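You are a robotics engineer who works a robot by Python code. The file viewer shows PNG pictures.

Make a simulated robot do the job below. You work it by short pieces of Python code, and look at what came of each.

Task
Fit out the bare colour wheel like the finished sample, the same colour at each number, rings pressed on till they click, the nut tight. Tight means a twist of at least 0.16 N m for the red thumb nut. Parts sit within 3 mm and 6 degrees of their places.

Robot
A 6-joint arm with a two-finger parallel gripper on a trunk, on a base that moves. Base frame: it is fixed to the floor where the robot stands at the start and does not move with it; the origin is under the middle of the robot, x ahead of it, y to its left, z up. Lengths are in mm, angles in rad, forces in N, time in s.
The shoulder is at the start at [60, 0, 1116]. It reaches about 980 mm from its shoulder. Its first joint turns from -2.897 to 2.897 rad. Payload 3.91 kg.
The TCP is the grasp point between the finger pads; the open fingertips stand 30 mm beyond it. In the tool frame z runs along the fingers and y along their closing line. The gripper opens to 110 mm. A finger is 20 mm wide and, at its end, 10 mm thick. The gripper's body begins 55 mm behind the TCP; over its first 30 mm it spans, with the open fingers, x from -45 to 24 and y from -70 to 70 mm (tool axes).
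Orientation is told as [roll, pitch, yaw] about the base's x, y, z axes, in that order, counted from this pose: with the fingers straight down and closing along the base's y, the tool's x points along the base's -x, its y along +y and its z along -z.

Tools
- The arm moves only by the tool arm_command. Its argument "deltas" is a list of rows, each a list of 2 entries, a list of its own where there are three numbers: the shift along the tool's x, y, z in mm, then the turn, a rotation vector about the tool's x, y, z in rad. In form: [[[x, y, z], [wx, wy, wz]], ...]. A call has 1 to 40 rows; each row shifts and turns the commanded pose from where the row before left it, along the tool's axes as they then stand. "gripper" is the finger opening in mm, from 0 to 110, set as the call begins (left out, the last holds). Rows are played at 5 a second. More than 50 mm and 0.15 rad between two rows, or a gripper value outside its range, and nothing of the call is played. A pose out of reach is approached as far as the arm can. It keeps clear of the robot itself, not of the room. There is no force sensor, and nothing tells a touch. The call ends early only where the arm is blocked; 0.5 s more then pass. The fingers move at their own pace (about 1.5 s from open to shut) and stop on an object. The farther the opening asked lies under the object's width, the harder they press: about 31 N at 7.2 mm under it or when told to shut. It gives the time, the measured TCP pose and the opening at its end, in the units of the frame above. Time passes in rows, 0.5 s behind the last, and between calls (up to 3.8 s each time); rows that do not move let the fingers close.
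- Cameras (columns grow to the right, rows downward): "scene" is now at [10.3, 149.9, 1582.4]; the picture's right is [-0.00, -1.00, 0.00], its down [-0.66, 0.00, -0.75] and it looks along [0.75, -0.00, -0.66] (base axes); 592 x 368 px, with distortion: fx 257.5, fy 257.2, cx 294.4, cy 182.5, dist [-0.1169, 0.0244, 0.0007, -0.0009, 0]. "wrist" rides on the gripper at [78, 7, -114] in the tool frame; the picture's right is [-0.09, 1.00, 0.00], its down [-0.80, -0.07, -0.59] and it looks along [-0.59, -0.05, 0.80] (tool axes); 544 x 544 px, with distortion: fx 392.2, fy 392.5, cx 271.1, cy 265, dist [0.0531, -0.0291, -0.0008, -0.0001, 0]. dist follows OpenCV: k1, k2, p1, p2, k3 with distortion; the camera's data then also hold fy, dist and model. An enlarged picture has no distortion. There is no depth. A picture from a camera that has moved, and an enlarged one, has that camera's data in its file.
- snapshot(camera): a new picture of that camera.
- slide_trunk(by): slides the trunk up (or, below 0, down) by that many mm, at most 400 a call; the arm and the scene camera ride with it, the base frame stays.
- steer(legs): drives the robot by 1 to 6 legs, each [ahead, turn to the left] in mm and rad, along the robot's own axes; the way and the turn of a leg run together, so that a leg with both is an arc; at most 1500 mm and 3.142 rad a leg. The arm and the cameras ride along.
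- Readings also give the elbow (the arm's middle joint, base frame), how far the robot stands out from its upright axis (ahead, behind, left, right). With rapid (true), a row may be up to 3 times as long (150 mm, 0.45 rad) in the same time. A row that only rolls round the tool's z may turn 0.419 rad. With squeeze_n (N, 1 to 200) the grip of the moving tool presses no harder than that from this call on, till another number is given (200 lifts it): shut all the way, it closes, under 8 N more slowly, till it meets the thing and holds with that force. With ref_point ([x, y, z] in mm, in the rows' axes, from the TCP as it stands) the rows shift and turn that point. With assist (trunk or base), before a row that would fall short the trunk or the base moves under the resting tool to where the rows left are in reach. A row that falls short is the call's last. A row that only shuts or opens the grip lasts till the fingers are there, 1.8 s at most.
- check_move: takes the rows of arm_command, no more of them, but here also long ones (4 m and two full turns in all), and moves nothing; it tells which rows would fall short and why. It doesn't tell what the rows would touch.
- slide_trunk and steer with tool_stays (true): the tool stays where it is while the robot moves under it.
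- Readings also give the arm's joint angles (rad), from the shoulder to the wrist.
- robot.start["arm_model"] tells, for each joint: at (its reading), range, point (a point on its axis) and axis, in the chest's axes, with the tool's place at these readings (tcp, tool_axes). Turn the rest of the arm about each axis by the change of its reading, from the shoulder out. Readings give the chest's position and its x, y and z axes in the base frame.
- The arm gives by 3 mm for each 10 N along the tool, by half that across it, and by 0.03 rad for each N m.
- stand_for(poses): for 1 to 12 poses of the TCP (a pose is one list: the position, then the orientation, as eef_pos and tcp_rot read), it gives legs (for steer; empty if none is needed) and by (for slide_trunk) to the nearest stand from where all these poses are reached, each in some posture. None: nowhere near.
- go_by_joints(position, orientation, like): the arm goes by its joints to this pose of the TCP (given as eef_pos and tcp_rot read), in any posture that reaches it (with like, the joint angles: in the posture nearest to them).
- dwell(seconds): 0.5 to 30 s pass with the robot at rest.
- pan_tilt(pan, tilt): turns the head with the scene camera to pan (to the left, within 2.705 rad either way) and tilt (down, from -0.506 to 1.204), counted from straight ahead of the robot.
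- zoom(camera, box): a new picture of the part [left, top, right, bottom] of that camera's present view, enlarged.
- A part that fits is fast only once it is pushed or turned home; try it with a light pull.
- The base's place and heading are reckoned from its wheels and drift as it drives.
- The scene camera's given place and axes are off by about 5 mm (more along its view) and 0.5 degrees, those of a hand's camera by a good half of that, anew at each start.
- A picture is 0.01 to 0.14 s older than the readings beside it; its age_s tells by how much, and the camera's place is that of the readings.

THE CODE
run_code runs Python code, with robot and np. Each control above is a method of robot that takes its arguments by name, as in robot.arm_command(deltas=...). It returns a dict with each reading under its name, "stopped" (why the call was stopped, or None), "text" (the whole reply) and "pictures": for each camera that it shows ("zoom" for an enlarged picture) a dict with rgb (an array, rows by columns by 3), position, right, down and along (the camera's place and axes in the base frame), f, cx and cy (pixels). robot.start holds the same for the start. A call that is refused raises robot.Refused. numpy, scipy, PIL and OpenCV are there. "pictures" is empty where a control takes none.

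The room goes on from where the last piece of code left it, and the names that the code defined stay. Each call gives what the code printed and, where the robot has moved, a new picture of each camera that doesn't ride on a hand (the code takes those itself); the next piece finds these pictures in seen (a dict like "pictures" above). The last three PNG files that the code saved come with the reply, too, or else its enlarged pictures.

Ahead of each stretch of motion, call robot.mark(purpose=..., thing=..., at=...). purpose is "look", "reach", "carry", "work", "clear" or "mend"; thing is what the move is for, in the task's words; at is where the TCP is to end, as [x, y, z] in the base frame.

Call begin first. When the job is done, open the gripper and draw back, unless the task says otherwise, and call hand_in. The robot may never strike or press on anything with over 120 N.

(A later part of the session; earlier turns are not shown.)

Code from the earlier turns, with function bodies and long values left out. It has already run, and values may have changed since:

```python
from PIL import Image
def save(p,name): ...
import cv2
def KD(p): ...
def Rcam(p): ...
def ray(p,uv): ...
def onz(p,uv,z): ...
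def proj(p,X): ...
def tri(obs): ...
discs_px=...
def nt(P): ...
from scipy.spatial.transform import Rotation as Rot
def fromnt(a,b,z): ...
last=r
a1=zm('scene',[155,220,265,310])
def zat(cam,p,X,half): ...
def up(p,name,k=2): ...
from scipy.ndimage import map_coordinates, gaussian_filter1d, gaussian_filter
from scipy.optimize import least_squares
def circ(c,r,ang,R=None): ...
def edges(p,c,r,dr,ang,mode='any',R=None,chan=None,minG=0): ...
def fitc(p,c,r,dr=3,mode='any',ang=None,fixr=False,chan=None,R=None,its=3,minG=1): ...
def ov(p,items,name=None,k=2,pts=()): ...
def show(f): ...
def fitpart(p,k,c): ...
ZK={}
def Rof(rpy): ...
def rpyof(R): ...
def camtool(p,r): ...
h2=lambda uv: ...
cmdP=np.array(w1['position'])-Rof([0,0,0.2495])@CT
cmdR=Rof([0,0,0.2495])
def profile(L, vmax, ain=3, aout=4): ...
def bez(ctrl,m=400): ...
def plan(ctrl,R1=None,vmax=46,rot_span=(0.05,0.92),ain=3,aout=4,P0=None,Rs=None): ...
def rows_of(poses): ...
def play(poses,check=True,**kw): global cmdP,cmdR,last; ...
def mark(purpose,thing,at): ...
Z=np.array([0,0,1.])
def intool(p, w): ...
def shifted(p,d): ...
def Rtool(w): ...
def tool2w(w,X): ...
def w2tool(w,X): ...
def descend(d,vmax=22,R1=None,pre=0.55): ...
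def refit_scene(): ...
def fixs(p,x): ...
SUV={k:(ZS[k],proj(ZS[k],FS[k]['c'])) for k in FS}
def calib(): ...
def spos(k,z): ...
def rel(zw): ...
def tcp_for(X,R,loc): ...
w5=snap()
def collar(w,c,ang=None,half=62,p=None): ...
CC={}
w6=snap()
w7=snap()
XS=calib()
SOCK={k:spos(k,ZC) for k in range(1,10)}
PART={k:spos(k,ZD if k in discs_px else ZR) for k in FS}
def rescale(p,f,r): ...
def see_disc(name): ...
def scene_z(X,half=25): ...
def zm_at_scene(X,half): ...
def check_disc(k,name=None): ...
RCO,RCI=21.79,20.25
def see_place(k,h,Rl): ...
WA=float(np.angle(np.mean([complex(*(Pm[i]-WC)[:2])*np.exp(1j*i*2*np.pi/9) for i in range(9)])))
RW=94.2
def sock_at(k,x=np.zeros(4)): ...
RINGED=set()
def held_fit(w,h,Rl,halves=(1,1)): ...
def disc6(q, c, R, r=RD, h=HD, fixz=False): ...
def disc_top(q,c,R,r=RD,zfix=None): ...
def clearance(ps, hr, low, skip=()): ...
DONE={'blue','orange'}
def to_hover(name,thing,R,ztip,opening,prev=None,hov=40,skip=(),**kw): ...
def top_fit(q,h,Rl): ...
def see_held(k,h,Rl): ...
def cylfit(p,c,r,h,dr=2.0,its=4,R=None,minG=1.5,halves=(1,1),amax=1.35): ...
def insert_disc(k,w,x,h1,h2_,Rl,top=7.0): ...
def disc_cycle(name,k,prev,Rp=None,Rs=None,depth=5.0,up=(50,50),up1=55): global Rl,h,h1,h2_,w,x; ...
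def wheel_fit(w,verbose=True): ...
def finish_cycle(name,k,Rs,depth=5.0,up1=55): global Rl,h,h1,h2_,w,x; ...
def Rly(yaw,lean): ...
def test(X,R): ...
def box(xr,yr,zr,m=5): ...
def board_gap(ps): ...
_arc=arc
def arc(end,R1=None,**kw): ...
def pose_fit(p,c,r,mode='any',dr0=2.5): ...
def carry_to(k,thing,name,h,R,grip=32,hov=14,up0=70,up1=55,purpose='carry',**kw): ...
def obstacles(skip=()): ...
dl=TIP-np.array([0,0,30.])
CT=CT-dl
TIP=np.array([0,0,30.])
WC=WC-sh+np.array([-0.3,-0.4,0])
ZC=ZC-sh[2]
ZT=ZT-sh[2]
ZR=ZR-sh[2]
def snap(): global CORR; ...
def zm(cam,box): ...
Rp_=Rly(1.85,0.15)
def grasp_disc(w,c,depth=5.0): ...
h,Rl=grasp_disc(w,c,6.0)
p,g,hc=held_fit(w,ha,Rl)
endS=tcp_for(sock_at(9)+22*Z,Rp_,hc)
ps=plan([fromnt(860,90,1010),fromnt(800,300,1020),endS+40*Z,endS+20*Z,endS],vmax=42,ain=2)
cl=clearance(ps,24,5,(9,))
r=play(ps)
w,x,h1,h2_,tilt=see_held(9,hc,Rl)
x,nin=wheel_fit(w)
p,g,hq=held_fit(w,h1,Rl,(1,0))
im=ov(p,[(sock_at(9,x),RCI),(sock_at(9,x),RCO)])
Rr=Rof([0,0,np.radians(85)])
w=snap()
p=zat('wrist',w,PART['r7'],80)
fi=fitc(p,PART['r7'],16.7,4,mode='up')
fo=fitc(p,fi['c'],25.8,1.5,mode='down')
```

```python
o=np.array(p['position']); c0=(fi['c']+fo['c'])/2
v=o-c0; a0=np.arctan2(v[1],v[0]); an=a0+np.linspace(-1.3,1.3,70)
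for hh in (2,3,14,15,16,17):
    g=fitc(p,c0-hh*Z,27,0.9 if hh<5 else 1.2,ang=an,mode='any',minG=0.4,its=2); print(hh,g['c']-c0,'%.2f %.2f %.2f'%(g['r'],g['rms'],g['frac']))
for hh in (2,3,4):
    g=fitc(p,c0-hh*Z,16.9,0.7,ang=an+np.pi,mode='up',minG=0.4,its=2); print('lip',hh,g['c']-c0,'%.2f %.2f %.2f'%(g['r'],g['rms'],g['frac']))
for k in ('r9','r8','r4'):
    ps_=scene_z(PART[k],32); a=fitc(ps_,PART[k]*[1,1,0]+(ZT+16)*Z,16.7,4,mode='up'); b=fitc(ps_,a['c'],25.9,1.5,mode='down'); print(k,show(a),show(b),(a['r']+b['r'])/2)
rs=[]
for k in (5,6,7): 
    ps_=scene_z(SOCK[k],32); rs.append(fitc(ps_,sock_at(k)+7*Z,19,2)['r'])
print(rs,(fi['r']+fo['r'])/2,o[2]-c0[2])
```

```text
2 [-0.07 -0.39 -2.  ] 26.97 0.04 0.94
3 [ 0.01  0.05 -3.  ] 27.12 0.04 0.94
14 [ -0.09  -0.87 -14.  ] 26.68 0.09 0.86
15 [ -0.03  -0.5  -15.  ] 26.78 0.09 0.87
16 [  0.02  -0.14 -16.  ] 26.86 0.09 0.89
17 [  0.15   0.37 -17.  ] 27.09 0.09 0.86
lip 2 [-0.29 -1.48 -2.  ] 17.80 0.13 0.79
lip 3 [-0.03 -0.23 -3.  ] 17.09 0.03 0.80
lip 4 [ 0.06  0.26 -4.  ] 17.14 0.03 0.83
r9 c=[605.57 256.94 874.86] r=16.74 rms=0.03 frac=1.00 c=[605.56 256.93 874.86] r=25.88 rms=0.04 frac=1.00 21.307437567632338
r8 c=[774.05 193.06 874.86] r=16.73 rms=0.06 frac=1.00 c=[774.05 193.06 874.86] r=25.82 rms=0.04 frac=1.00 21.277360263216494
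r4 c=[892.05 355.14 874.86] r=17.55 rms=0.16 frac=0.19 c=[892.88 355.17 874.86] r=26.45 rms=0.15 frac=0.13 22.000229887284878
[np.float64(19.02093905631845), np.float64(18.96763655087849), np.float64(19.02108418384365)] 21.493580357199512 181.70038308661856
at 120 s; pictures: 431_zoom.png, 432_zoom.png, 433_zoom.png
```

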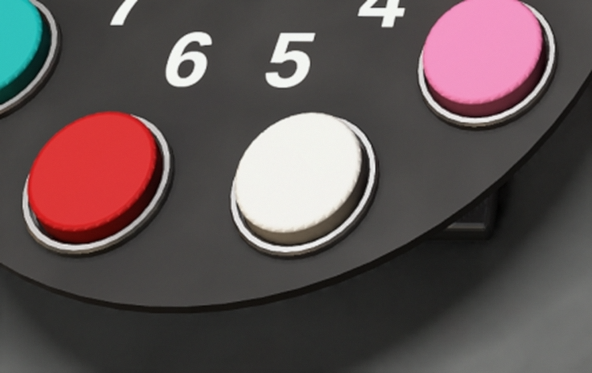

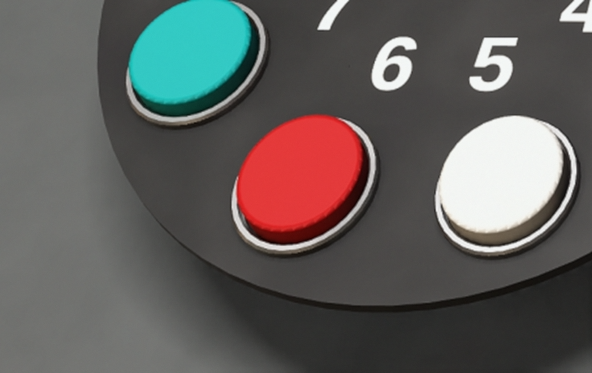

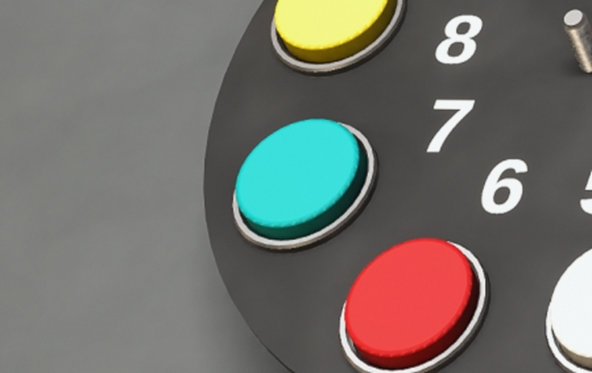

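```python
RRI,RRO,ROUT,HR=16.78,25.85,26.8,16.2; ZR=ZT+HR; ZRT=ZC+12.1
for k in PART:
    if k not in discs_px: PART[k][2]=ZR
def ring_fit(p,c,dr0=3.0,tilt=True):
    o=np.array(p['position']); x=np.r_[c,0,0]; ang=np.linspace(0,2*np.pi,140,endpoint=False)
    Rm=lambda x:Rot.from_rotvec([x[3],x[4],0]).as_matrix()
    for it,dr in enumerate((dr0,1.5,0.7,0.45)):
        D=[];Rr=[]
        for rr in (RRI,RRO):
            Q,g=edges(p,x[:3],rr,dr,ang,'any' if it>1 else ('up' if rr==RRI else 'down'),Rm(x),None,2); D+=list(Q-o); Rr+=[rr]*len(Q)
        D=np.array(D);Rr=np.array(Rr); wt=(3 if (tilt and it>1) else 300)
        def res(x):
            ax=Rm(x)[:,2]; Q=o+D*(((x[:3]-o)@ax)/(D@ax))[:,None]; return np.linalg.norm(Q-x[:3],axis=1)-Rr
        for sc in ((1.0,0.3) if it==0 else (0.3,0.08)): x=least_squares(lambda x:np.r_[res(x),np.tile(x[3:]*wt/30,200)] if wt>3 else res(x),x,loss='cauchy',f_scale=sc,x_scale=[1,1,1,0.03,0.03]).x
    e=res(x); inl=np.abs(e)<0.15
    return dict(c=x[:3],R=Rm(x),tilt=np.degrees(x[3:]),frac=inl.sum()/280,rms=float(np.sqrt((e[inl]**2).mean())),p=p)
def rshow(f): return 'c=%s tilt=%s rms=%.3f frac=%.2f'%(f['c'],f['tilt'],f['rms'],f['frac'])
def see_ring(w,X,half=85,dr0=3.5,name='o.png'):
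    p=zat('wrist',w,X,half); f=ring_fit(p,X,dr0); print('ring',rshow(f))
    if name: ov(p,[(f['c'],RRI,f['R']),(f['c'],RRO,f['R'])],name,k=1)
    return f
def grasp_ring(w,f,depth=11.5):
    c=f['c']; d=np.r_[c[:2],c[2]-depth]-tool2w(w,TIP); print('descend',d); assert np.linalg.norm(d[:2])<8
    play(descend(d)); w=snap(); g=see_ring(w,c,105); h=w2tool(w,g['c']); print('in tool',h-TIP); return h
def carry_ring(k,name,h,R,hov=20,up0=70,up1=55,**kw):
    h=h.copy(); h[1]=0; thing='ring for socket %d'%k
    end=tcp_for(sock_at(k)+Z*(12.1+hov),R,h); DONE.add(name)
    for ex in range(0,80,10):
        ps=_arc(end,R,up0=up0+ex,up1=up1+ex*0.4,**kw); cl=clearance(ps,36,4.7,(k,))
        if cl>6: break
    g=board_gap(ps); print('clearance %.1f gap %.0f'%(cl,g),ex); assert cl>4 and g>14
    r=play([(cmdP,cmdR)],gripper=44); assert 48<r['gripper_width']<55
    mark('carry',thing,end-hov*Z); r=play(ps); assert r['gripper_width']>48,'lost'
    return h
f=see_ring(w,np.r_[c0[:2],ZR])
h=grasp_ring(w,f); assert abs(h[0])<3 and abs(h[1])<3 and 10<30-h[2]<13.5
h=carry_ring(1,'r7',h,Rr,up0=90)
w=snap(); x,nin=wheel_fit(w); f=see_ring(w,tool2w(w,h),110); print(w2tool(w,f['c']),f['c']-sock_at(1,x)); save(w,'o2.png')
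```

```text
ring c=[776.09 316.03 875.47] tilt=[-0.1  -0.07] rms=0.025 frac=1.00
descend [  4.43   1.25 -45.4 ]
t=121.2 rows=4 pos=[778.3 315.5 892. ] err=[ 0.3  -0.71 -0.46] rerr(mrad)=[ 1.91 -1.17  0.47] w=67.9 
ring c=[776.55 314.46 875.07] tilt=[-0.17 -0.11] rms=0.033 frac=0.94
in tool [  0.47   0.84 -11.06]
clearance 15.8 gap 83 0
t=122.0 rows=1 pos=[778.5 315.5 891.9] err=[ 0.5  -0.71 -0.56] rerr(mrad)=[ 1.91 -1.17  0.47] w=52.0 
t=124.5 rows=10 pos=[735.8 516.2 971.6] err=[-1.75 -1.01  0.8 ] rerr(mrad)=[ 1.91 -1.17  0.47] w=52.0 
wheel shift [-0.92 -0.48 -0.1 ] turn 0.4 mrad rms 0.059 {1: 15, 2: 130, 8: 127, 9: 44}
ring c=[735.91 515.44 954.18] tilt=[-0.16  0.11] rms=0.035 frac=0.90
[ 0.6 -0.  18.4] [-0.67 -0.85 34.52]
at 124 s; pictures: scene, o.png, o2.png
```

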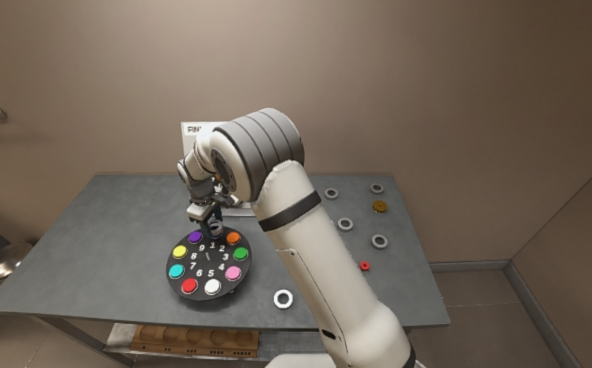

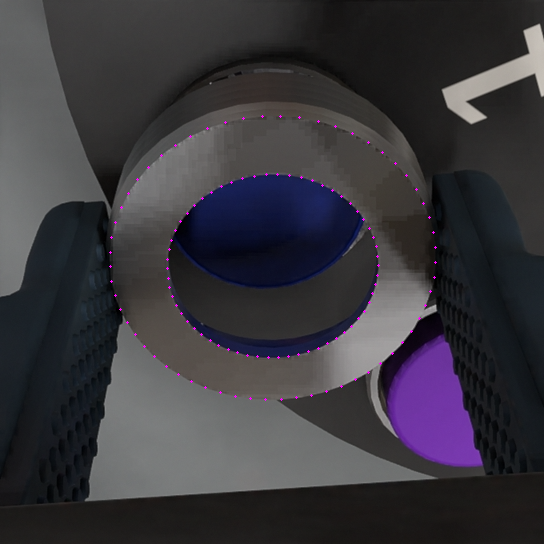

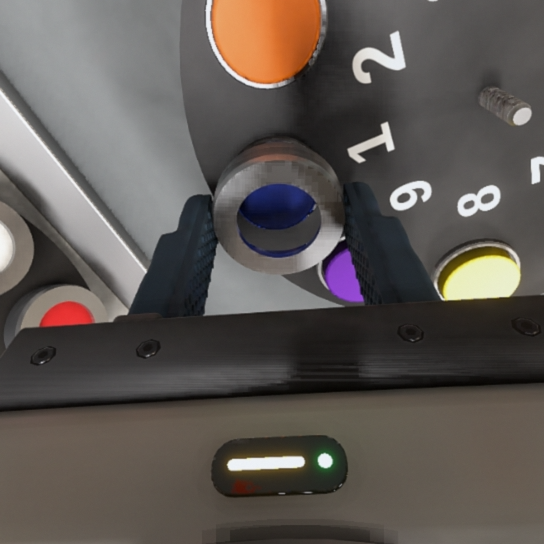

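```python
def ring_state(k,h,name='o.png'):
    w=snap(); x,nin=wheel_fit(w); f=see_ring(w,tool2w(w,h),110,dr0=2.5,name=name); hh=w2tool(w,f['c'])
    e=f['c']-sock_at(k,x); print('in tool',hh,'ring - socket',e); return w,x,f,hh,e
def lower(d):
    xy=np.r_[d[:2],0]; dz=d[2]*Z
    return [(cmdP+xy*0.8+dz*0.2,cmdR),(cmdP+xy+dz*0.5,cmdR),(cmdP+xy+dz*0.8,cmdR),(cmdP+d,cmdR)]
h=w2tool(w,f['c']); d=sock_at(1,x)+12.1*Z-f['c']; print(d)
play(lower(d)); seatP=cmdP.copy()
w,x,f,h,e=ring_state(1,h)
up(scene_z(SOCK[1],20),'o2.png')
```

```text
[  0.67   0.85 -22.42]
t=125.6 rows=4 pos=[738.3 517.3 949.5] err=[ 0.08 -0.76  1.11] rerr(mrad)=[ 1.91 -1.17  0.47] w=52.0 
wheel shift [ 0.14  0.17 -1.33] turn 1.2 mrad rms 0.056 {1: 6, 2: 125, 8: 84, 9: 60}
ring c=[738.23 516.78 931.89] tilt=[-0.03  0.09] rms=0.034 frac=0.95
in tool [ 0.57 -0.02 18.46] ring - socket [ 0.61 -0.24 13.45]
at 126 s; pictures: scene, o.png, o2.png
```

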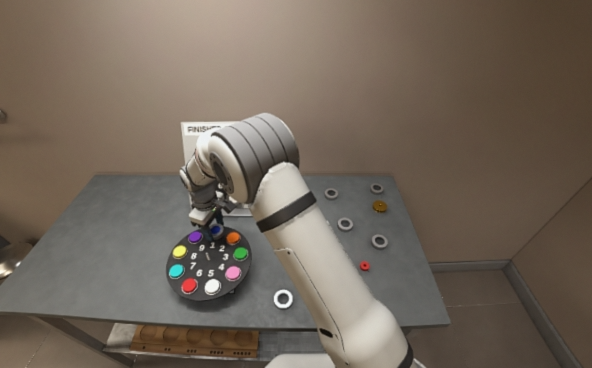

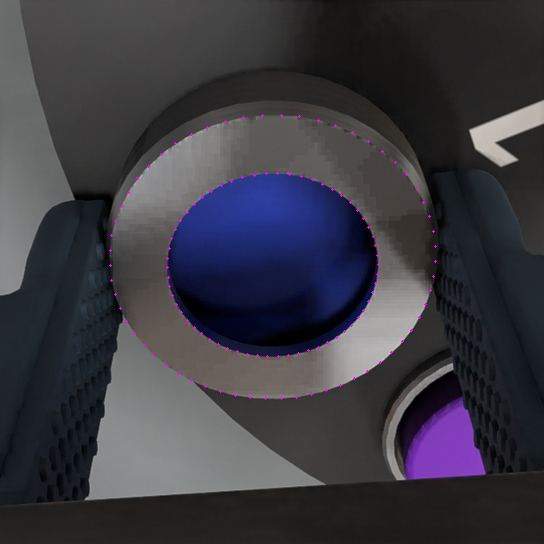

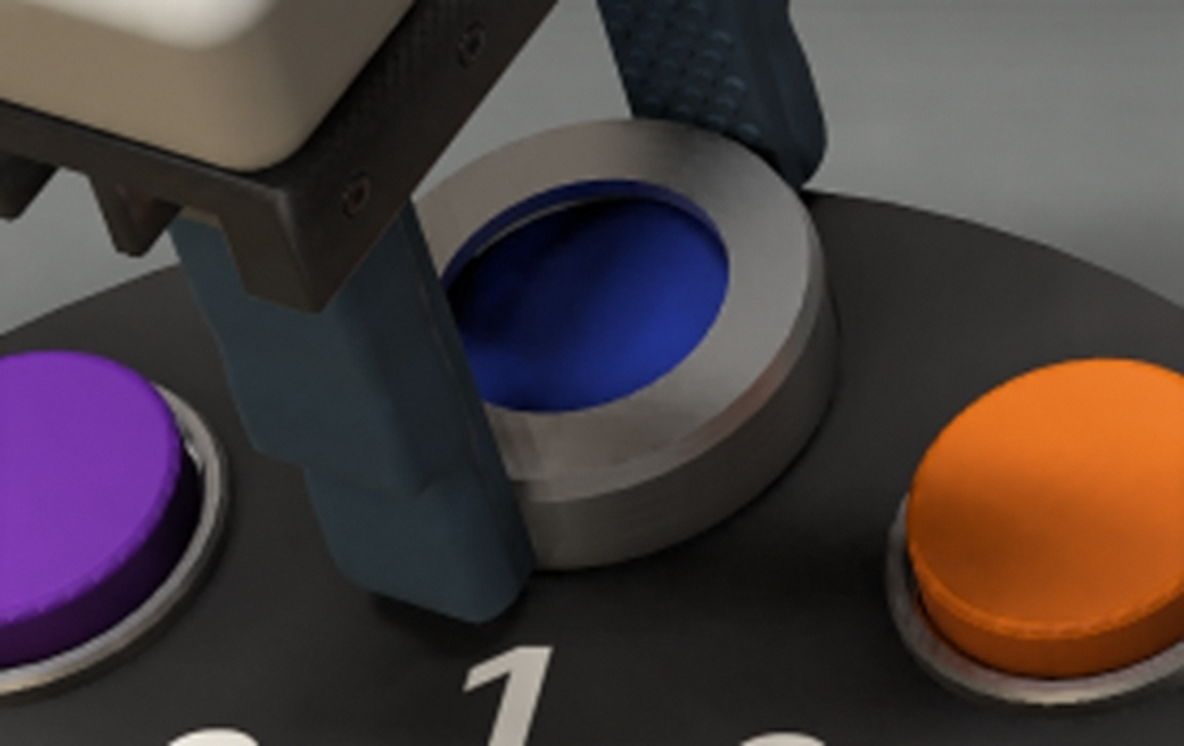

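```python
lat=-np.r_[e[:2],0]*0.7
mark('work','ring for socket 1',cmdP-1.3*Z)
play([(seatP+lat-3*Z,cmdR),(seatP+lat-6*Z,cmdR),(seatP+lat-8*Z,cmdR)])
w,x,f,h,e=ring_state(1,h)
up(scene_z(SOCK[1],20),'o2.png')
```

```text
t=126.4 rows=3 pos=[736.2 518.  948.6] err=[-1.6  -0.22  8.21] rerr(mrad)=[ 3.47 -6.32  1.46] w=52.0 
wheel shift [ 0.18  0.48 -0.94] turn 0.2 mrad rms 0.066 {1: 7, 2: 125, 8: 81, 9: 58}
ring c=[737.7  517.22 930.4 ] tilt=[-0.14  0.03] rms=0.037 frac=0.95
in tool [ 0.57 -0.01 18.41] ring - socket [ 0.01 -0.02 11.57]
at 126 s; pictures: scene, o.png, o2.png
```

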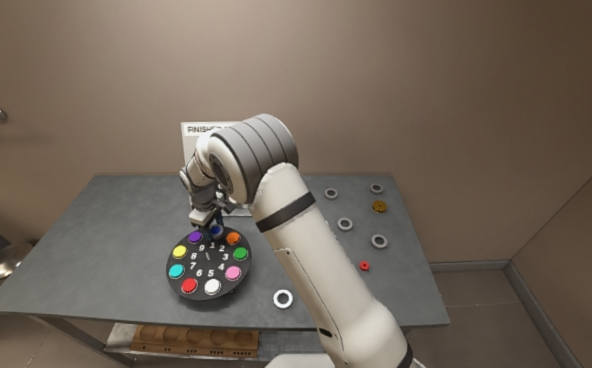

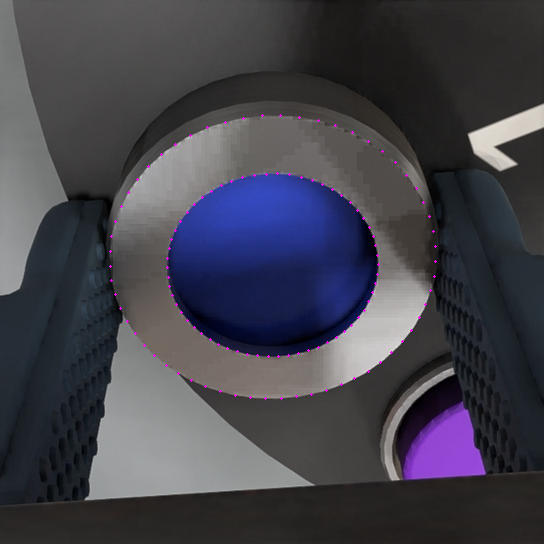

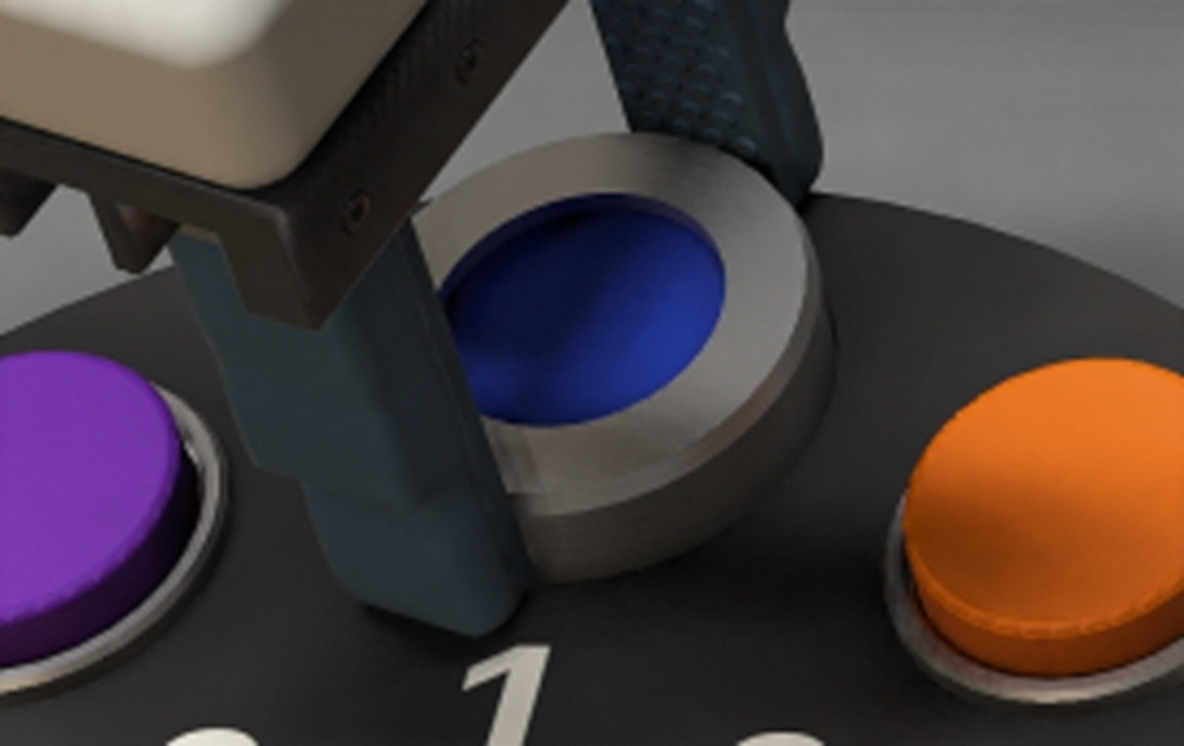

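```python
play([(seatP+lat-2*Z,cmdR),(seatP+lat+2.8*Z,cmdR)])
w,x,f,h,e=ring_state(1,h)
```

```text
t=127.1 rows=2 pos=[736.3 518.1 948.6] err=[-1.5  -0.12 -2.59] rerr(mrad)=[ 1.82 -2.16  4.47] w=52.0 
wheel shift [-1.43  0.11 -0.65] turn 2.2 mrad rms 0.065 {1: 9, 2: 130, 8: 83, 9: 58}
ring c=[736.05 517.08 930.63] tilt=[-0.15  0.09] rms=0.036 frac=0.95
in tool [ 0.57 -0.01 18.39] ring - socket [ 0.03  0.03 11.52]
at 127 s; pictures: scene, o.png
```

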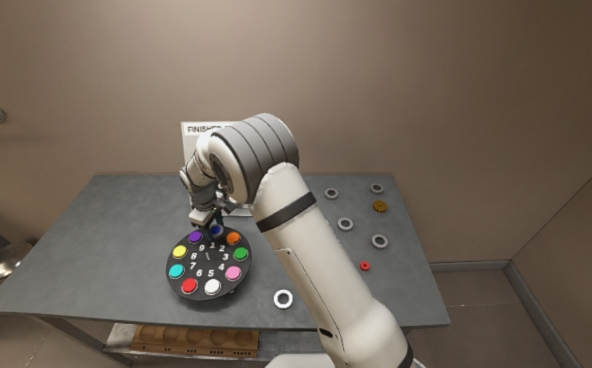

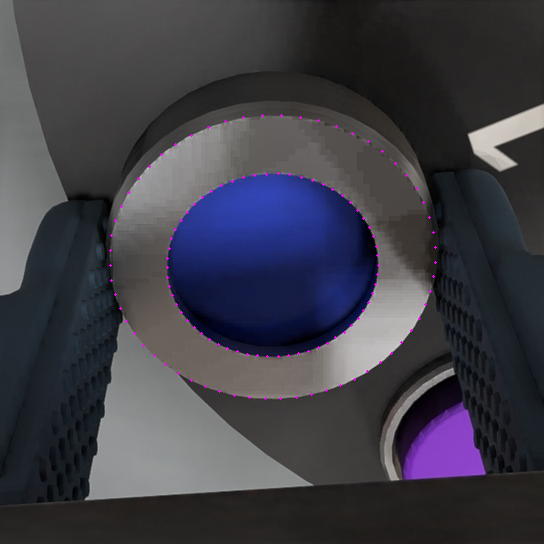

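```python
ZRT=ZC+11.55; RINGED.add(1)
def ring_fetch(name,k,yaw,prev,yaw_pick=None,up=(55,55),**kw):
    global w,x,f,h,e
    R=Rof([0,0,np.radians(yaw)]); Rp=R if yaw_pick is None else Rof([0,0,np.radians(yaw_pick)])
    to_hover(name,'ring for socket %d'%k,Rp,ZR-11.5,68,prev=prev,up0=up[0],up1=up[1],hov=42)
    w=snap(); f=see_ring(w,PART[name]); assert f['frac']>0.5 and abs(f['c'][2]-ZR)<3
    h=grasp_ring(w,f); assert abs(h[0])<3 and abs(h[1])<3 and 9.5<30-h[2]<13.5
    h=carry_ring(k,name,h,R,**kw)
    w,x,f,h,e=ring_state(k,h); assert f['frac']>0.5 and np.abs(f['tilt']).max()<1.5 and np.abs(x[:3]).max()<4
def ring_press(k):
    global w,x,f,h,e,seatP
    d=sock_at(k,x)+12.3*Z-f['c']; assert np.linalg.norm(d[:2])<4.5
    play(lower(d)); seatP=cmdP.copy()
    w,x,f,h,e=ring_state(k,h); assert e[2]<14.6 and np.abs(f['tilt']).max()<2.5 and np.linalg.norm(e[:2])<1.5
    lat=-np.r_[e[:2],0]*0.7
    mark('work','ring for socket %d'%k,cmdP-1.3*Z)
    play([(seatP+lat-3*Z,cmdR),(seatP+lat-6*Z,cmdR),(seatP+lat-8.2*Z,cmdR)])
    w,x,f,h,e=ring_state(k,h); e0=e.copy(); h0=h.copy(); assert e[2]<12.3
    play([(seatP+lat-2*Z,cmdR),(seatP+lat+2.6*Z,cmdR)])
    w,x,f,h,e=ring_state(k,h)
    ok=e[2]-e0[2]<0.35 and abs(h[2]-h0[2])<0.4
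    print('HOLDS' if ok else 'LOOSE')
    if ok: RINGED.add(k)
    return ok
ring_fetch('r8',2,60,'ring for socket 1',up0=80)
ring_press(2)
```

```text
gap to sample 82
t=127.9 rows=1 pos=[737.5 517.  953.2] err=[-0.3  -1.22  2.01] rerr(mrad)=[ 2.82 -2.25  1.47] w=68.1 
t=130.5 rows=11 pos=[772.4 192.2 935.2] err=[-1.06 -1.42 -0.36] rerr(mrad)=[ 2.1  -2.36  2.8 ] w=68.1 
ring c=[773.16 194.75 874.13] tilt=[-0.21  0.06] rms=0.025 frac=0.98
descend [  0.49   0.89 -43.63]
t=131.6 rows=4 pos=[775.1 193.8 892.3] err=[ 1.14 -0.71  0.36] rerr(mrad)=[ 0.37 -1.37  2.8 ] w=68.1 
ring c=[773.61 193.66 874.52] tilt=[-0.18  0.09] rms=0.036 frac=0.95
in tool [ -0.55   0.37 -11.05]
clearance 15.9 gap 109 0
t=132.9 rows=1 pos=[774.9 193.8 892.3] err=[ 0.94 -0.71  0.36] rerr(mrad)=[ 0.37 -1.37  2.8 ] w=51.5 
t=135.5 rows=11 pos=[729.3 450.5 971.3] err=[-1.01 -1.7   0.48] rerr(mrad)=[ 0.37 -1.37  2.8 ] w=51.5 
wheel shift [-1.61  0.73  0.54] turn 2.0 mrad rms 0.087 {1: 89, 2: 12, 3: 99, 8: 0, 9: 9}
ring c=[728.86 452.3  953.14] tilt=[-0.19  0.12] rms=0.035 frac=0.94
in tool [-0.26 -0.02 18.04] ring - socket [-0.21 -1.28 32.84]
t=136.6 rows=4 pos=[729.6 453.2 951.6] err=[-0.92 -0.28  1.33] rerr(mrad)=[ 0.37 -1.37  2.8 ] w=51.5 
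wheel shift [-1.43 -0.39  0.45] turn -0.8 mrad rms 0.090 {1: 57, 2: 9, 3: 97}
ring c=[729.45 452.9  933.57] tilt=[-0.1   0.16] rms=0.034 frac=0.95
in tool [-0.28 -0.03 18.09] ring - socket [ 0.32  0.69 13.35]
t=137.4 rows=3 pos=[729.7 451.9 949.4] err=[-0.6  -1.09  7.33] rerr(mrad)=[ 2.84 -5.09  2.79] w=51.5 
wheel shift [-0.17  0.3   1.84] turn -0.3 mrad rms 0.093 {1: 47, 2: 11, 3: 91}
ring c=[730.6  453.17 931.7 ] tilt=[-0.15  0.08] rms=0.038 frac=0.95
in tool [-0.28 -0.02 18.07] ring - socket [ 0.19  0.22 10.1 ]
t=138.3 rows=2 pos=[728.5 451.6 955. ] err=[-1.8  -1.39  2.13] rerr(mrad)=[ 2.1  -2.36  2.8 ] w=51.5 
wheel shift [0.06 1.95 1.06] turn -0.1 mrad rms 0.097 {1: 57, 2: 7, 3: 103}
ring c=[729.73 453.33 936.53] tilt=[-0.28  0.17] rms=0.035 frac=0.94
in tool [-0.29 -0.02 18.08] ring - socket [-0.91 -1.29 15.7 ]
LOOSE
at 138 s; pictures: scene, o.png
```

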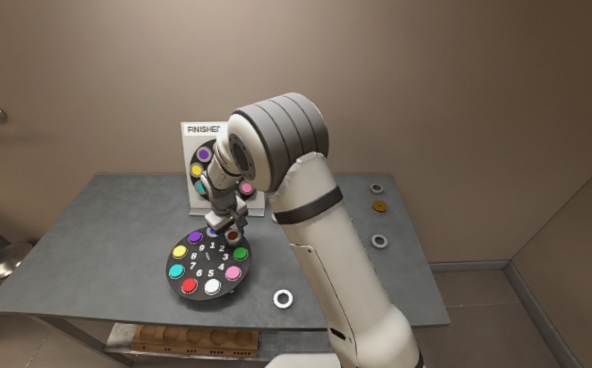

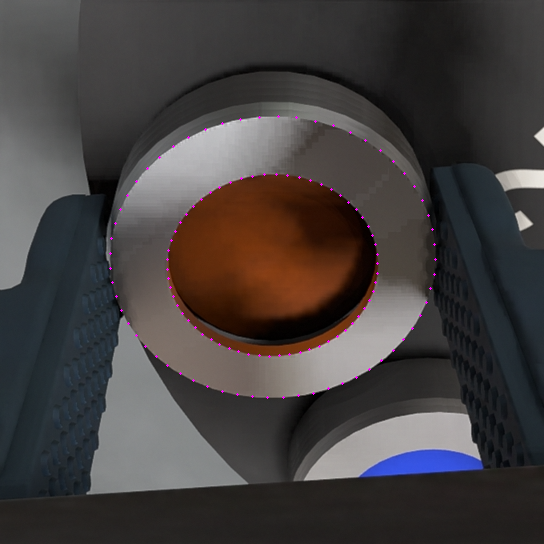

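```python
from scipy.ndimage import gaussian_filter
# orthophoto of the plate from the head camera's first enlarged pictures
ZP=-4.1; res_=0.1; gx=np.arange(-72,72,res_); GX,GY=np.meshgrid(gx,gx,indexing='ij')
G3=np.c_[GX.ravel(),GY.ravel(),np.full(GX.size,ZP)]+WC
acc=np.zeros(GX.size);cnt=np.zeros(GX.size)
for k in range(1,10):
    p=fixs(ZK[k],XS); Xc=(G3-p['position'])@Rcam(p); u=p['f']*Xc[:,0]/Xc[:,2]+p['cx']; v=p['f']*Xc[:,1]/Xc[:,2]+p['cy']
    H,W=p['rgb'].shape[:2]; ok=(u>2)&(u<W-3)&(v>2)&(v<H-3)
    acc[ok]+=map_coordinates(p['rgb'].astype(float).mean(2),[v[ok],u[ok]],order=3); cnt[ok]+=1
orth=(acc/np.maximum(cnt,1)).reshape(GX.shape); print(cnt.min())
rr=np.hypot(GX,GY); om=np.where((rr>30)&(rr<68),orth,70); om=gaussian_filter(om,1.5)
cs,_=cv2.findContours((om>160).astype(np.uint8),cv2.RETR_LIST,cv2.CHAIN_APPROX_NONE)
gi,gj=np.gradient(gaussian_filter(om,2)); NP=[];NN=[]
for c_ in cs:
    if len(c_)<40: continue
    ij=c_[::7,0,::-1]; g_=np.c_[gi[ij[:,0],ij[:,1]],gj[ij[:,0],ij[:,1]]]; g_=-g_/np.linalg.norm(g_,axis=1,keepdims=True)
    NP.append(np.c_[gx[ij[:,0]],gx[ij[:,1]]]+g_*0.05); NN.append(g_)
NP=np.vstack(NP);NN=np.vstack(NN); print(len(NP))
a1f=fixs(a1,XS); g=fitc(a1f,WC+ZP*Z,121,4,ang=np.linspace(-0.6,2.2,120)); print('rim',show(g),g['c']-WC)
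print([np.round(onz(fixs(SUV[k][0],XS),SUV[k][1],ZC)-sock_at(k),2)[:2] for k in range(1,10)])
Image.fromarray(np.clip(orth[::-2,::-2],0,255).astype(np.uint8)).save('o.png'); save(w,'o2.png')
```

```text
3.0
1006
rim c=[646.04 494.44 915.66] r=125.18 rms=0.08 frac=1.00 [-0.01  0.22 -4.1 ]
[array([-0.17, -0.11]), array([-0.14,  0.04]), array([ 0.02, -0.1 ]), array([0.12, 0.14]), array([0.14, 0.09]), array([0.09, 0.01]), array([ 0.1 , -0.05]), array([-0.11,  0.06]), array([-0.04, -0.08])]
at 138 s; pictures: o.png, o2.png
```

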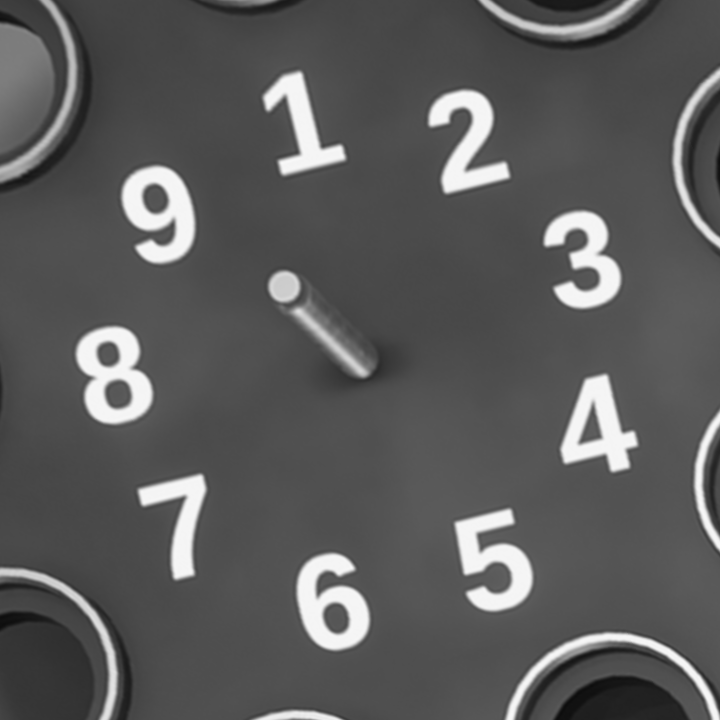

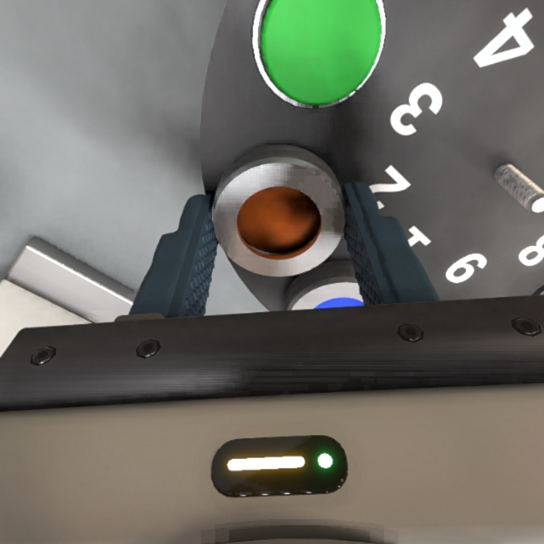

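```python
NPs=NP*(94.2/94.11); RRIM=125.3
def model():
    P=[np.c_[NPs,np.full(len(NPs),ZP)]];N=[NN];S=[np.full(len(NP),-1)];Gp=[np.zeros(len(NP))]
    def add(c,r,z,s,g,m):
        a=np.linspace(0,2*np.pi,m,endpoint=False); u=np.c_[np.cos(a),np.sin(a)]
        P.append(np.c_[c+r*u,np.full(m,z)]);N.append(u);S.append(np.full(m,s));Gp.append(np.full(m,g))
    add(np.zeros(2),RRIM,ZP,1,10,700)
    for k in range(1,10):
        c=(sock_at(k)-WC)[:2]
        if k in RINGED: add(c,RRO,ZRT-ZC,-1,k,130); add(c,RRI,ZRT-ZC,0,k,90)
        else: add(c,RCO,0,-1,k,100); add(c,RCI,0,1,k,100)
    return np.vstack(P),np.vstack(N),np.concatenate(S),np.concatenate(Gp).astype(int)
TILES=[[u,v,u+200,v+200] for u in (0,172,344) for v in (0,135)]
def wheel_fit(w,verbose=True,tiles=True,hold=True,dbg=None):
    o=np.array(w['position']); P,N,S,Gp=model(); N3=np.c_[N,np.zeros(len(N))]
    pics=[zm('wrist',b) for b in TILES] if tiles else [w]
    grays=[gaussian_filter(p['rgb'].astype(float).mean(2),0.8) for p in pics]
    x=np.zeros(7); Rw=lambda x:Rot.from_rotvec([x[4],x[5],x[3]]).as_matrix()
    Rt=Rtool(w); wd=last['gripper_width']/2
    for it,dr in enumerate((3.5,1.6,0.8,0.5)):
        X=WC+x[:3]+P@Rw(x).T; Xc=(X-o)@Rcam(w); vis=(Xc[:,2]>40)&(np.abs(Xc[:,0])<0.75*Xc[:,2])&(np.abs(Xc[:,1])<0.75*Xc[:,2])
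        uv=np.full((len(X),2),-99.); uv[vis]=proj(w,X[vis]); vis&=(uv[:,0]>3)&(uv[:,0]<540)&(uv[:,1]>3)&(uv[:,1]<322-0.058*uv[:,0])
        Tt=(X-o)@Rt
        for zt in (30,20,10,0,-10,-20,-30):   # hidden by the fingers or the held part
            Y=CT+Tt*((zt-CT[2])/Tt[:,2])[:,None]; before=Tt[:,2]+CT[2]>zt
            vis&=~(before&(np.abs(Y[:,0])<12)&(np.abs(Y[:,1])>wd-1.5)&(np.abs(Y[:,1])<wd+(13 if zt>10 else 21)))
            if hold and zt>=20: vis&=~(before&(np.hypot(Y[:,0],Y[:,1])<wd+4))
        if it==0: vis&=(Gp==0)|(Gp==10)|np.isin(Gp,list(RINGED))
        ss=np.linspace(-dr,dr,41); D=[];I=[]; used=np.zeros(len(X),bool)
        for p,gr in zip(pics,grays):
            idx=np.where(vis&~used)[0]
            if not len(idx): continue
            Q=X[idx][None]+ss[:,None,None]*N3[idx][None]; q=proj(p,Q.reshape(-1,3)).reshape(41,len(idx),2)
            ok=((q>2)&(q<541)).all((0,2)); V=map_coordinates(gr,[q[...,1],q[...,0]],order=1,mode='nearest')
            st=np.linalg.norm(q[-1]-q[0],axis=1)/40; G=gaussian_filter1d(V,max(1,0.6/np.median(st)),axis=0,order=1,mode='nearest')/st
            G=np.where(S[idx]==0,np.abs(G),G*S[idx]); i=np.argmax(G[1:-1],0)+1; j=np.arange(len(idx))
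            a,b,c_=G[i-1,j],G[i,j],G[i+1,j]; off=np.clip(0.5*(a-c_)/(a-2*b+c_-1e-9),-1,1); s=ss[i]+off*(ss[1]-ss[0])
            good=ok&(i>1)&(i<39)&(b>np.where(Gp[idx]==10,4,10)); used[idx[ok]]=True
            D+=list((X[idx]+s[:,None]*N3[idx]-o)[good]); I+=list(idx[good])
        D=np.array(D);I=np.array(I)
        def res(x):
            R=Rw(x); oo=(o-WC-x[:3])@R; d=D@R; Q=oo+d*((P[I,2]-oo[2])/d[:,2])[:,None]
            return ((Q-P[I])[:,:2]*N[I]).sum(1)-x[6]*(Gp[I]==0)
        pr=lambda x:np.tile([x[3]*4,x[4]*3,x[5]*3,x[6]*0.02],60)
        for sc in ((1.0,0.4) if it==0 else (0.25,0.08)): x=least_squares(lambda x:np.r_[res(x),pr(x)],x,loss='cauchy',f_scale=sc,x_scale=[1,1,1,.01,.01,.01,1]).x
    e=res(x); inl=np.abs(e)<0.2
    if verbose: print('wheel',x[:3],'rot(mrad)',x[3:6]*1000,'rms %.3f'%np.sqrt((e[inl]**2).mean()),{int(k):(int((inl&(Gp[I]==k)).sum()),int((Gp[I]==k).sum())) for k in np.unique(Gp[I])})
    if dbg: 
        im=cv2.resize(w['rgb'],None,fx=2,fy=2,interpolation=cv2.INTER_CUBIC)
        for (u,v),g_ in zip(proj(w,o+D),inl): cv2.circle(im,(int(2*u+.5),int(2*v+.5)),1,(0,255,0) if g_ else (255,0,0),-1)
        Image.fromarray(im).save(dbg)
    return x,int(inl.sum())
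_sock=sock_at
def sock_at(k,x=None):
    if k==0: b=WC.copy()
    else: a=WA-(k-1)*2*np.pi/9; b=WC+RW*np.array([np.cos(a),np.sin(a),0])
    if x is None: return b
    x=np.r_[x,np.zeros(7-len(x))]
    return WC+x[:3]+Rot.from_rotvec([x[4],x[5],x[3]]).apply(b-WC)
x,nin=wheel_fit(w,dbg='o.png'); print(f['c']-sock_at(2,x))
RINGED.discard(1); lw=last; last={'gripper_width':36}
for ww in (w5,w6,w7):
    w_=dict(ww); w_['position']=np.array(ww['position'])-Rtool(ww)@dl
    xx,_=wheel_fit(w_,tiles=False); print(sock_at(1,xx),sock_at(2,xx))
print([onz(shifted(CC[k][0],-Rtool(w5)@dl),proj(CC[k][0],CC[k][2]['c']),916.2+3.76) for k in (1,2)])
last=lw; RINGED.add(1)
```

```text
wheel [-0.01  1.98 -0.05] rot(mrad) [ 0.6  -5.89  1.88] rms 0.068 {0: (462, 466), 1: (0, 8), 3: (89, 101), 10: (73, 73)}
[-0.87 -1.37 16.73]
wheel [-0.46 -0.04  0.35] rot(mrad) [1.94 0.17 3.89] rms 0.066 {0: (278, 278), 1: (116, 119), 2: (200, 200), 3: (55, 55), 9: (200, 200), 10: (174, 174)}
[737.01 516.87 919.76] [730.21 452.79 919.77]
wheel [-0.13 -0.09 -0.23] rot(mrad) [ 1.57 -2.11  5.57] rms 0.061 {0: (326, 326), 1: (17, 26), 2: (191, 191), 3: (45, 45), 8: (21, 21), 9: (196, 196), 10: (129, 129)}
[737.34 516.79 918.97] [730.52 452.71 919.15]
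wheel [0.14 0.73 0.75] rot(mrad) [ 1.13 -1.61  5.81] rms 0.062 {0: (326, 326), 1: (24, 24), 2: (192, 192), 3: (43, 43), 8: (17, 17), 9: (195, 195), 10: (127, 127)}
[737.63 517.57 919.95] [730.78 453.5  920.09]
[array([737.16, 517.09, 919.96]), array([730.33, 453.01, 919.96])]
at 138 s; pictures: o.png
```

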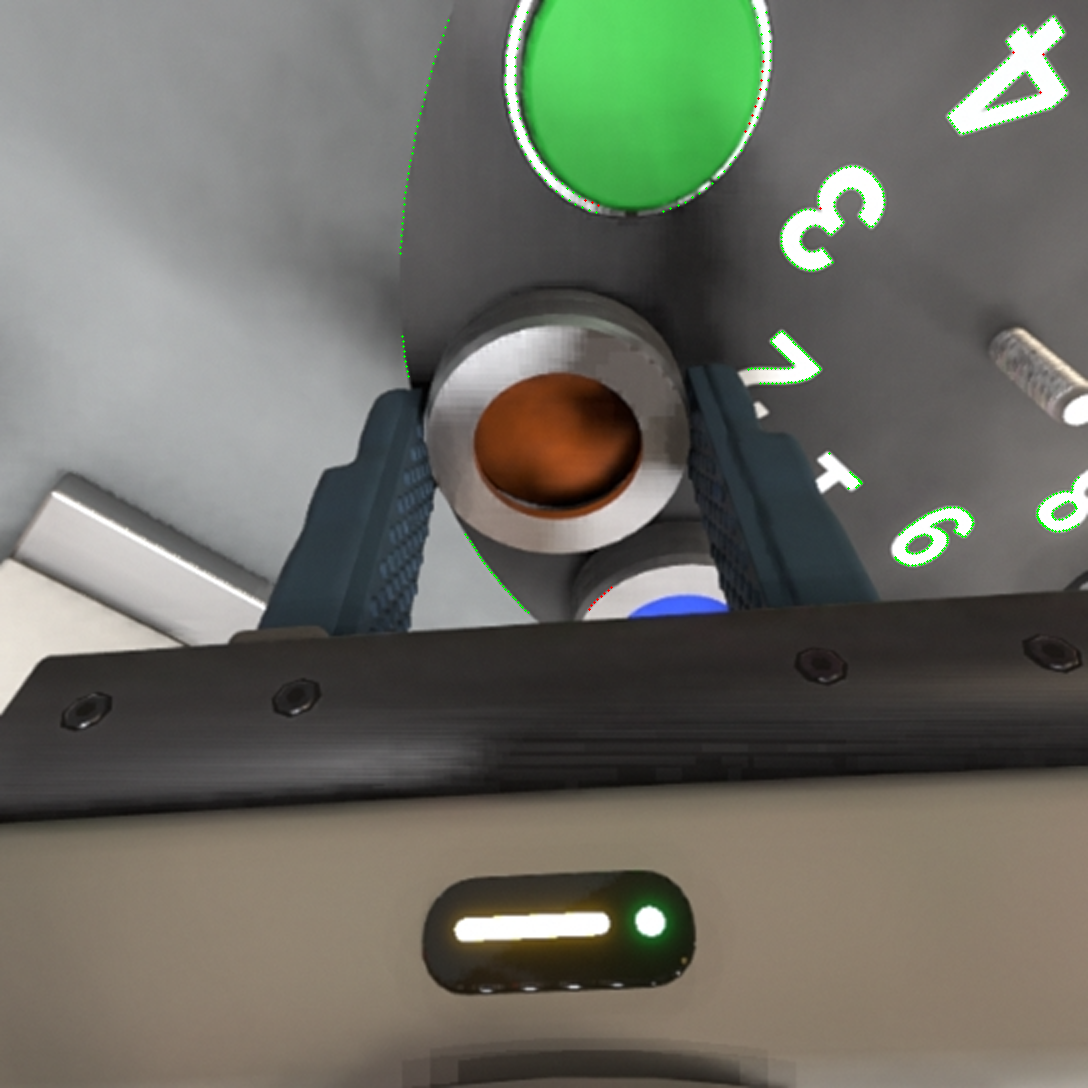

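```python
def ring_press(k,push=9.0,purpose='work'):
    global w,x,f,h,e,seatP
    d=sock_at(k,x)+12.0*Z-f['c']; assert np.linalg.norm(d[:2])<4.5; print('lower',d)
    if d[2]>-8: play([(cmdP+d*[1,1,0],cmdR),(cmdP+d*[1,1,0.5],cmdR),(cmdP+d,cmdR)])
    else: play(lower(d))
    seatP=cmdP.copy()
    w,x,f,h,e=ring_state(k,h); assert e[2]<14.6 and np.abs(f['tilt']).max()<2.5 and np.linalg.norm(e[:2])<1.5
    lat=-np.r_[e[:2],0]*0.7
    mark(purpose,'ring for socket %d'%k,cmdP-1.3*Z)
    play([(seatP+lat-3*Z,cmdR),(seatP+lat-6.5*Z,cmdR),(seatP+lat-push*Z,cmdR)])
    w,x,f,h,e=ring_state(k,h); e0=e.copy(); h0=h.copy(); assert e[2]<12.6
    play([(seatP+lat-2.5*Z,cmdR),(seatP+lat+2.5*Z,cmdR)])
    w,x,f,h,e=ring_state(k,h)
    ok=e[2]-e0[2]<0.35 and abs(h[2]-h0[2])<0.4
    print('HOLDS' if ok else 'LOOSE')
    if ok: RINGED.add(k)
    return ok
mark('mend','ring for socket 2',cmdP-5*Z)
ring_press(2,purpose='mend')
```

```text
lower [ 0.87  1.37 -4.73]
t=139.2 rows=3 pos=[730.5 453.5 949.7] err=[-0.67 -0.87  1.56] rerr(mrad)=[ 0.37 -1.37  2.8 ] w=51.5 
wheel [ 0.04  0.66 -0.84] rot(mrad) [-1.47 -3.53  2.49] rms 0.066 {0: (448, 452), 1: (0, 5), 3: (86, 97), 10: (71, 71)}
ring c=[731.2  453.88 931.36] tilt=[-0.22  0.22] rms=0.037 frac=0.95
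in tool [-0.28 -0.02 18.07] ring - socket [ 0.64  0.67 12.49]
t=139.9 rows=3 pos=[730.  452.4 948.3] err=[-0.72 -1.5   9.16] rerr(mrad)=[ 4.56 -6.1   0.79] w=51.5 
wheel [ 0.13  0.34 -1.03] rot(mrad) [-0.41 -3.26  0.77] rms 0.069 {0: (439, 442), 1: (0, 4), 3: (84, 95), 10: (74, 74)}
ring c=[730.88 453.1  929.98] tilt=[-0.09 -0.01] rms=0.039 frac=0.95
in tool [-0.24 -0.03 17.98] ring - socket [ 0.18  0.12 11.18]
t=140.8 rows=2 pos=[729.7 452.3 952.9] err=[-1.02 -1.6   2.26] rerr(mrad)=[ 1.1 -4.1  2.8] w=51.4 
wheel [0.22 0.95 2.65] rot(mrad) [ 0.78 -3.1   2.48] rms 0.067 {0: (444, 448), 1: (0, 5), 3: (86, 97), 10: (71, 71)}
ring c=[731.38 454.28 935.35] tilt=[0.01 0.14] rms=0.033 frac=0.95
in tool [-0.11 -0.02 17.41] ring - socket [ 0.54  0.6  13.02]
LOOSE
at 141 s; pictures: scene, o.png
```

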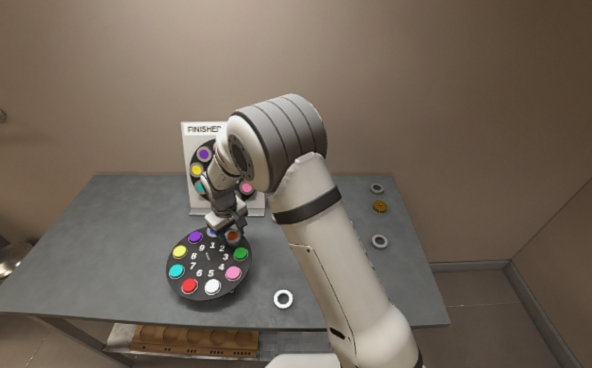

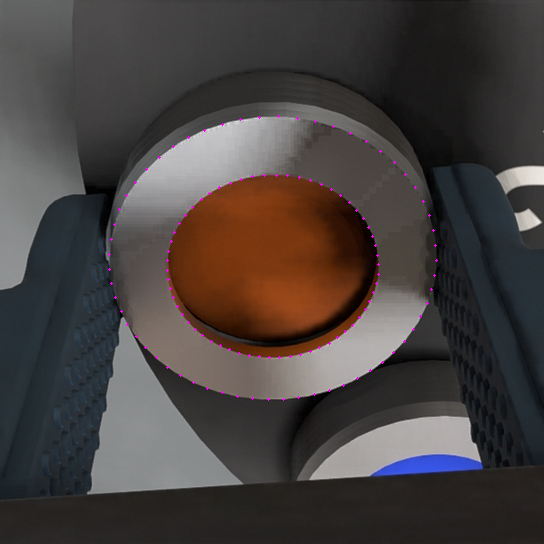

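```python
w,x,f,h,e=ring_state(2,h); print(w['position'],w['age_s'])
for k in (4,5,6,7):
    p=scene_z(SOCK[k],32); g=fitc(p,sock_at(k)+7*Z,19,2); print(k,g['c']-sock_at(k),'%.2f'%g['frac'])
up(scene_z((SOCK[2]+SOCK[1])/2,28),'o2.png')
```

```text
wheel [0.22 0.95 2.64] rot(mrad) [ 0.75 -3.08  2.46] rms 0.067 {0: (444, 448), 1: (0, 5), 3: (86, 97), 10: (72, 72)}
ring c=[731.38 454.29 935.33] tilt=[0.02 0.1 ] rms=0.039 frac=0.96
in tool [-0.12 -0.02 17.43] ring - socket [ 0.54  0.6  13.01]
[ 687.77  387.03 1068.86] 0.103
4 [ 0.   -0.27  7.  ] 0.90
5 [ 0.08 -0.41  7.  ] 0.88
6 [ 0.03 -0.87  7.  ] 0.92
7 [-0.29 -0.57  7.  ] 0.93
at 141 s; pictures: o.png, o2.png
```

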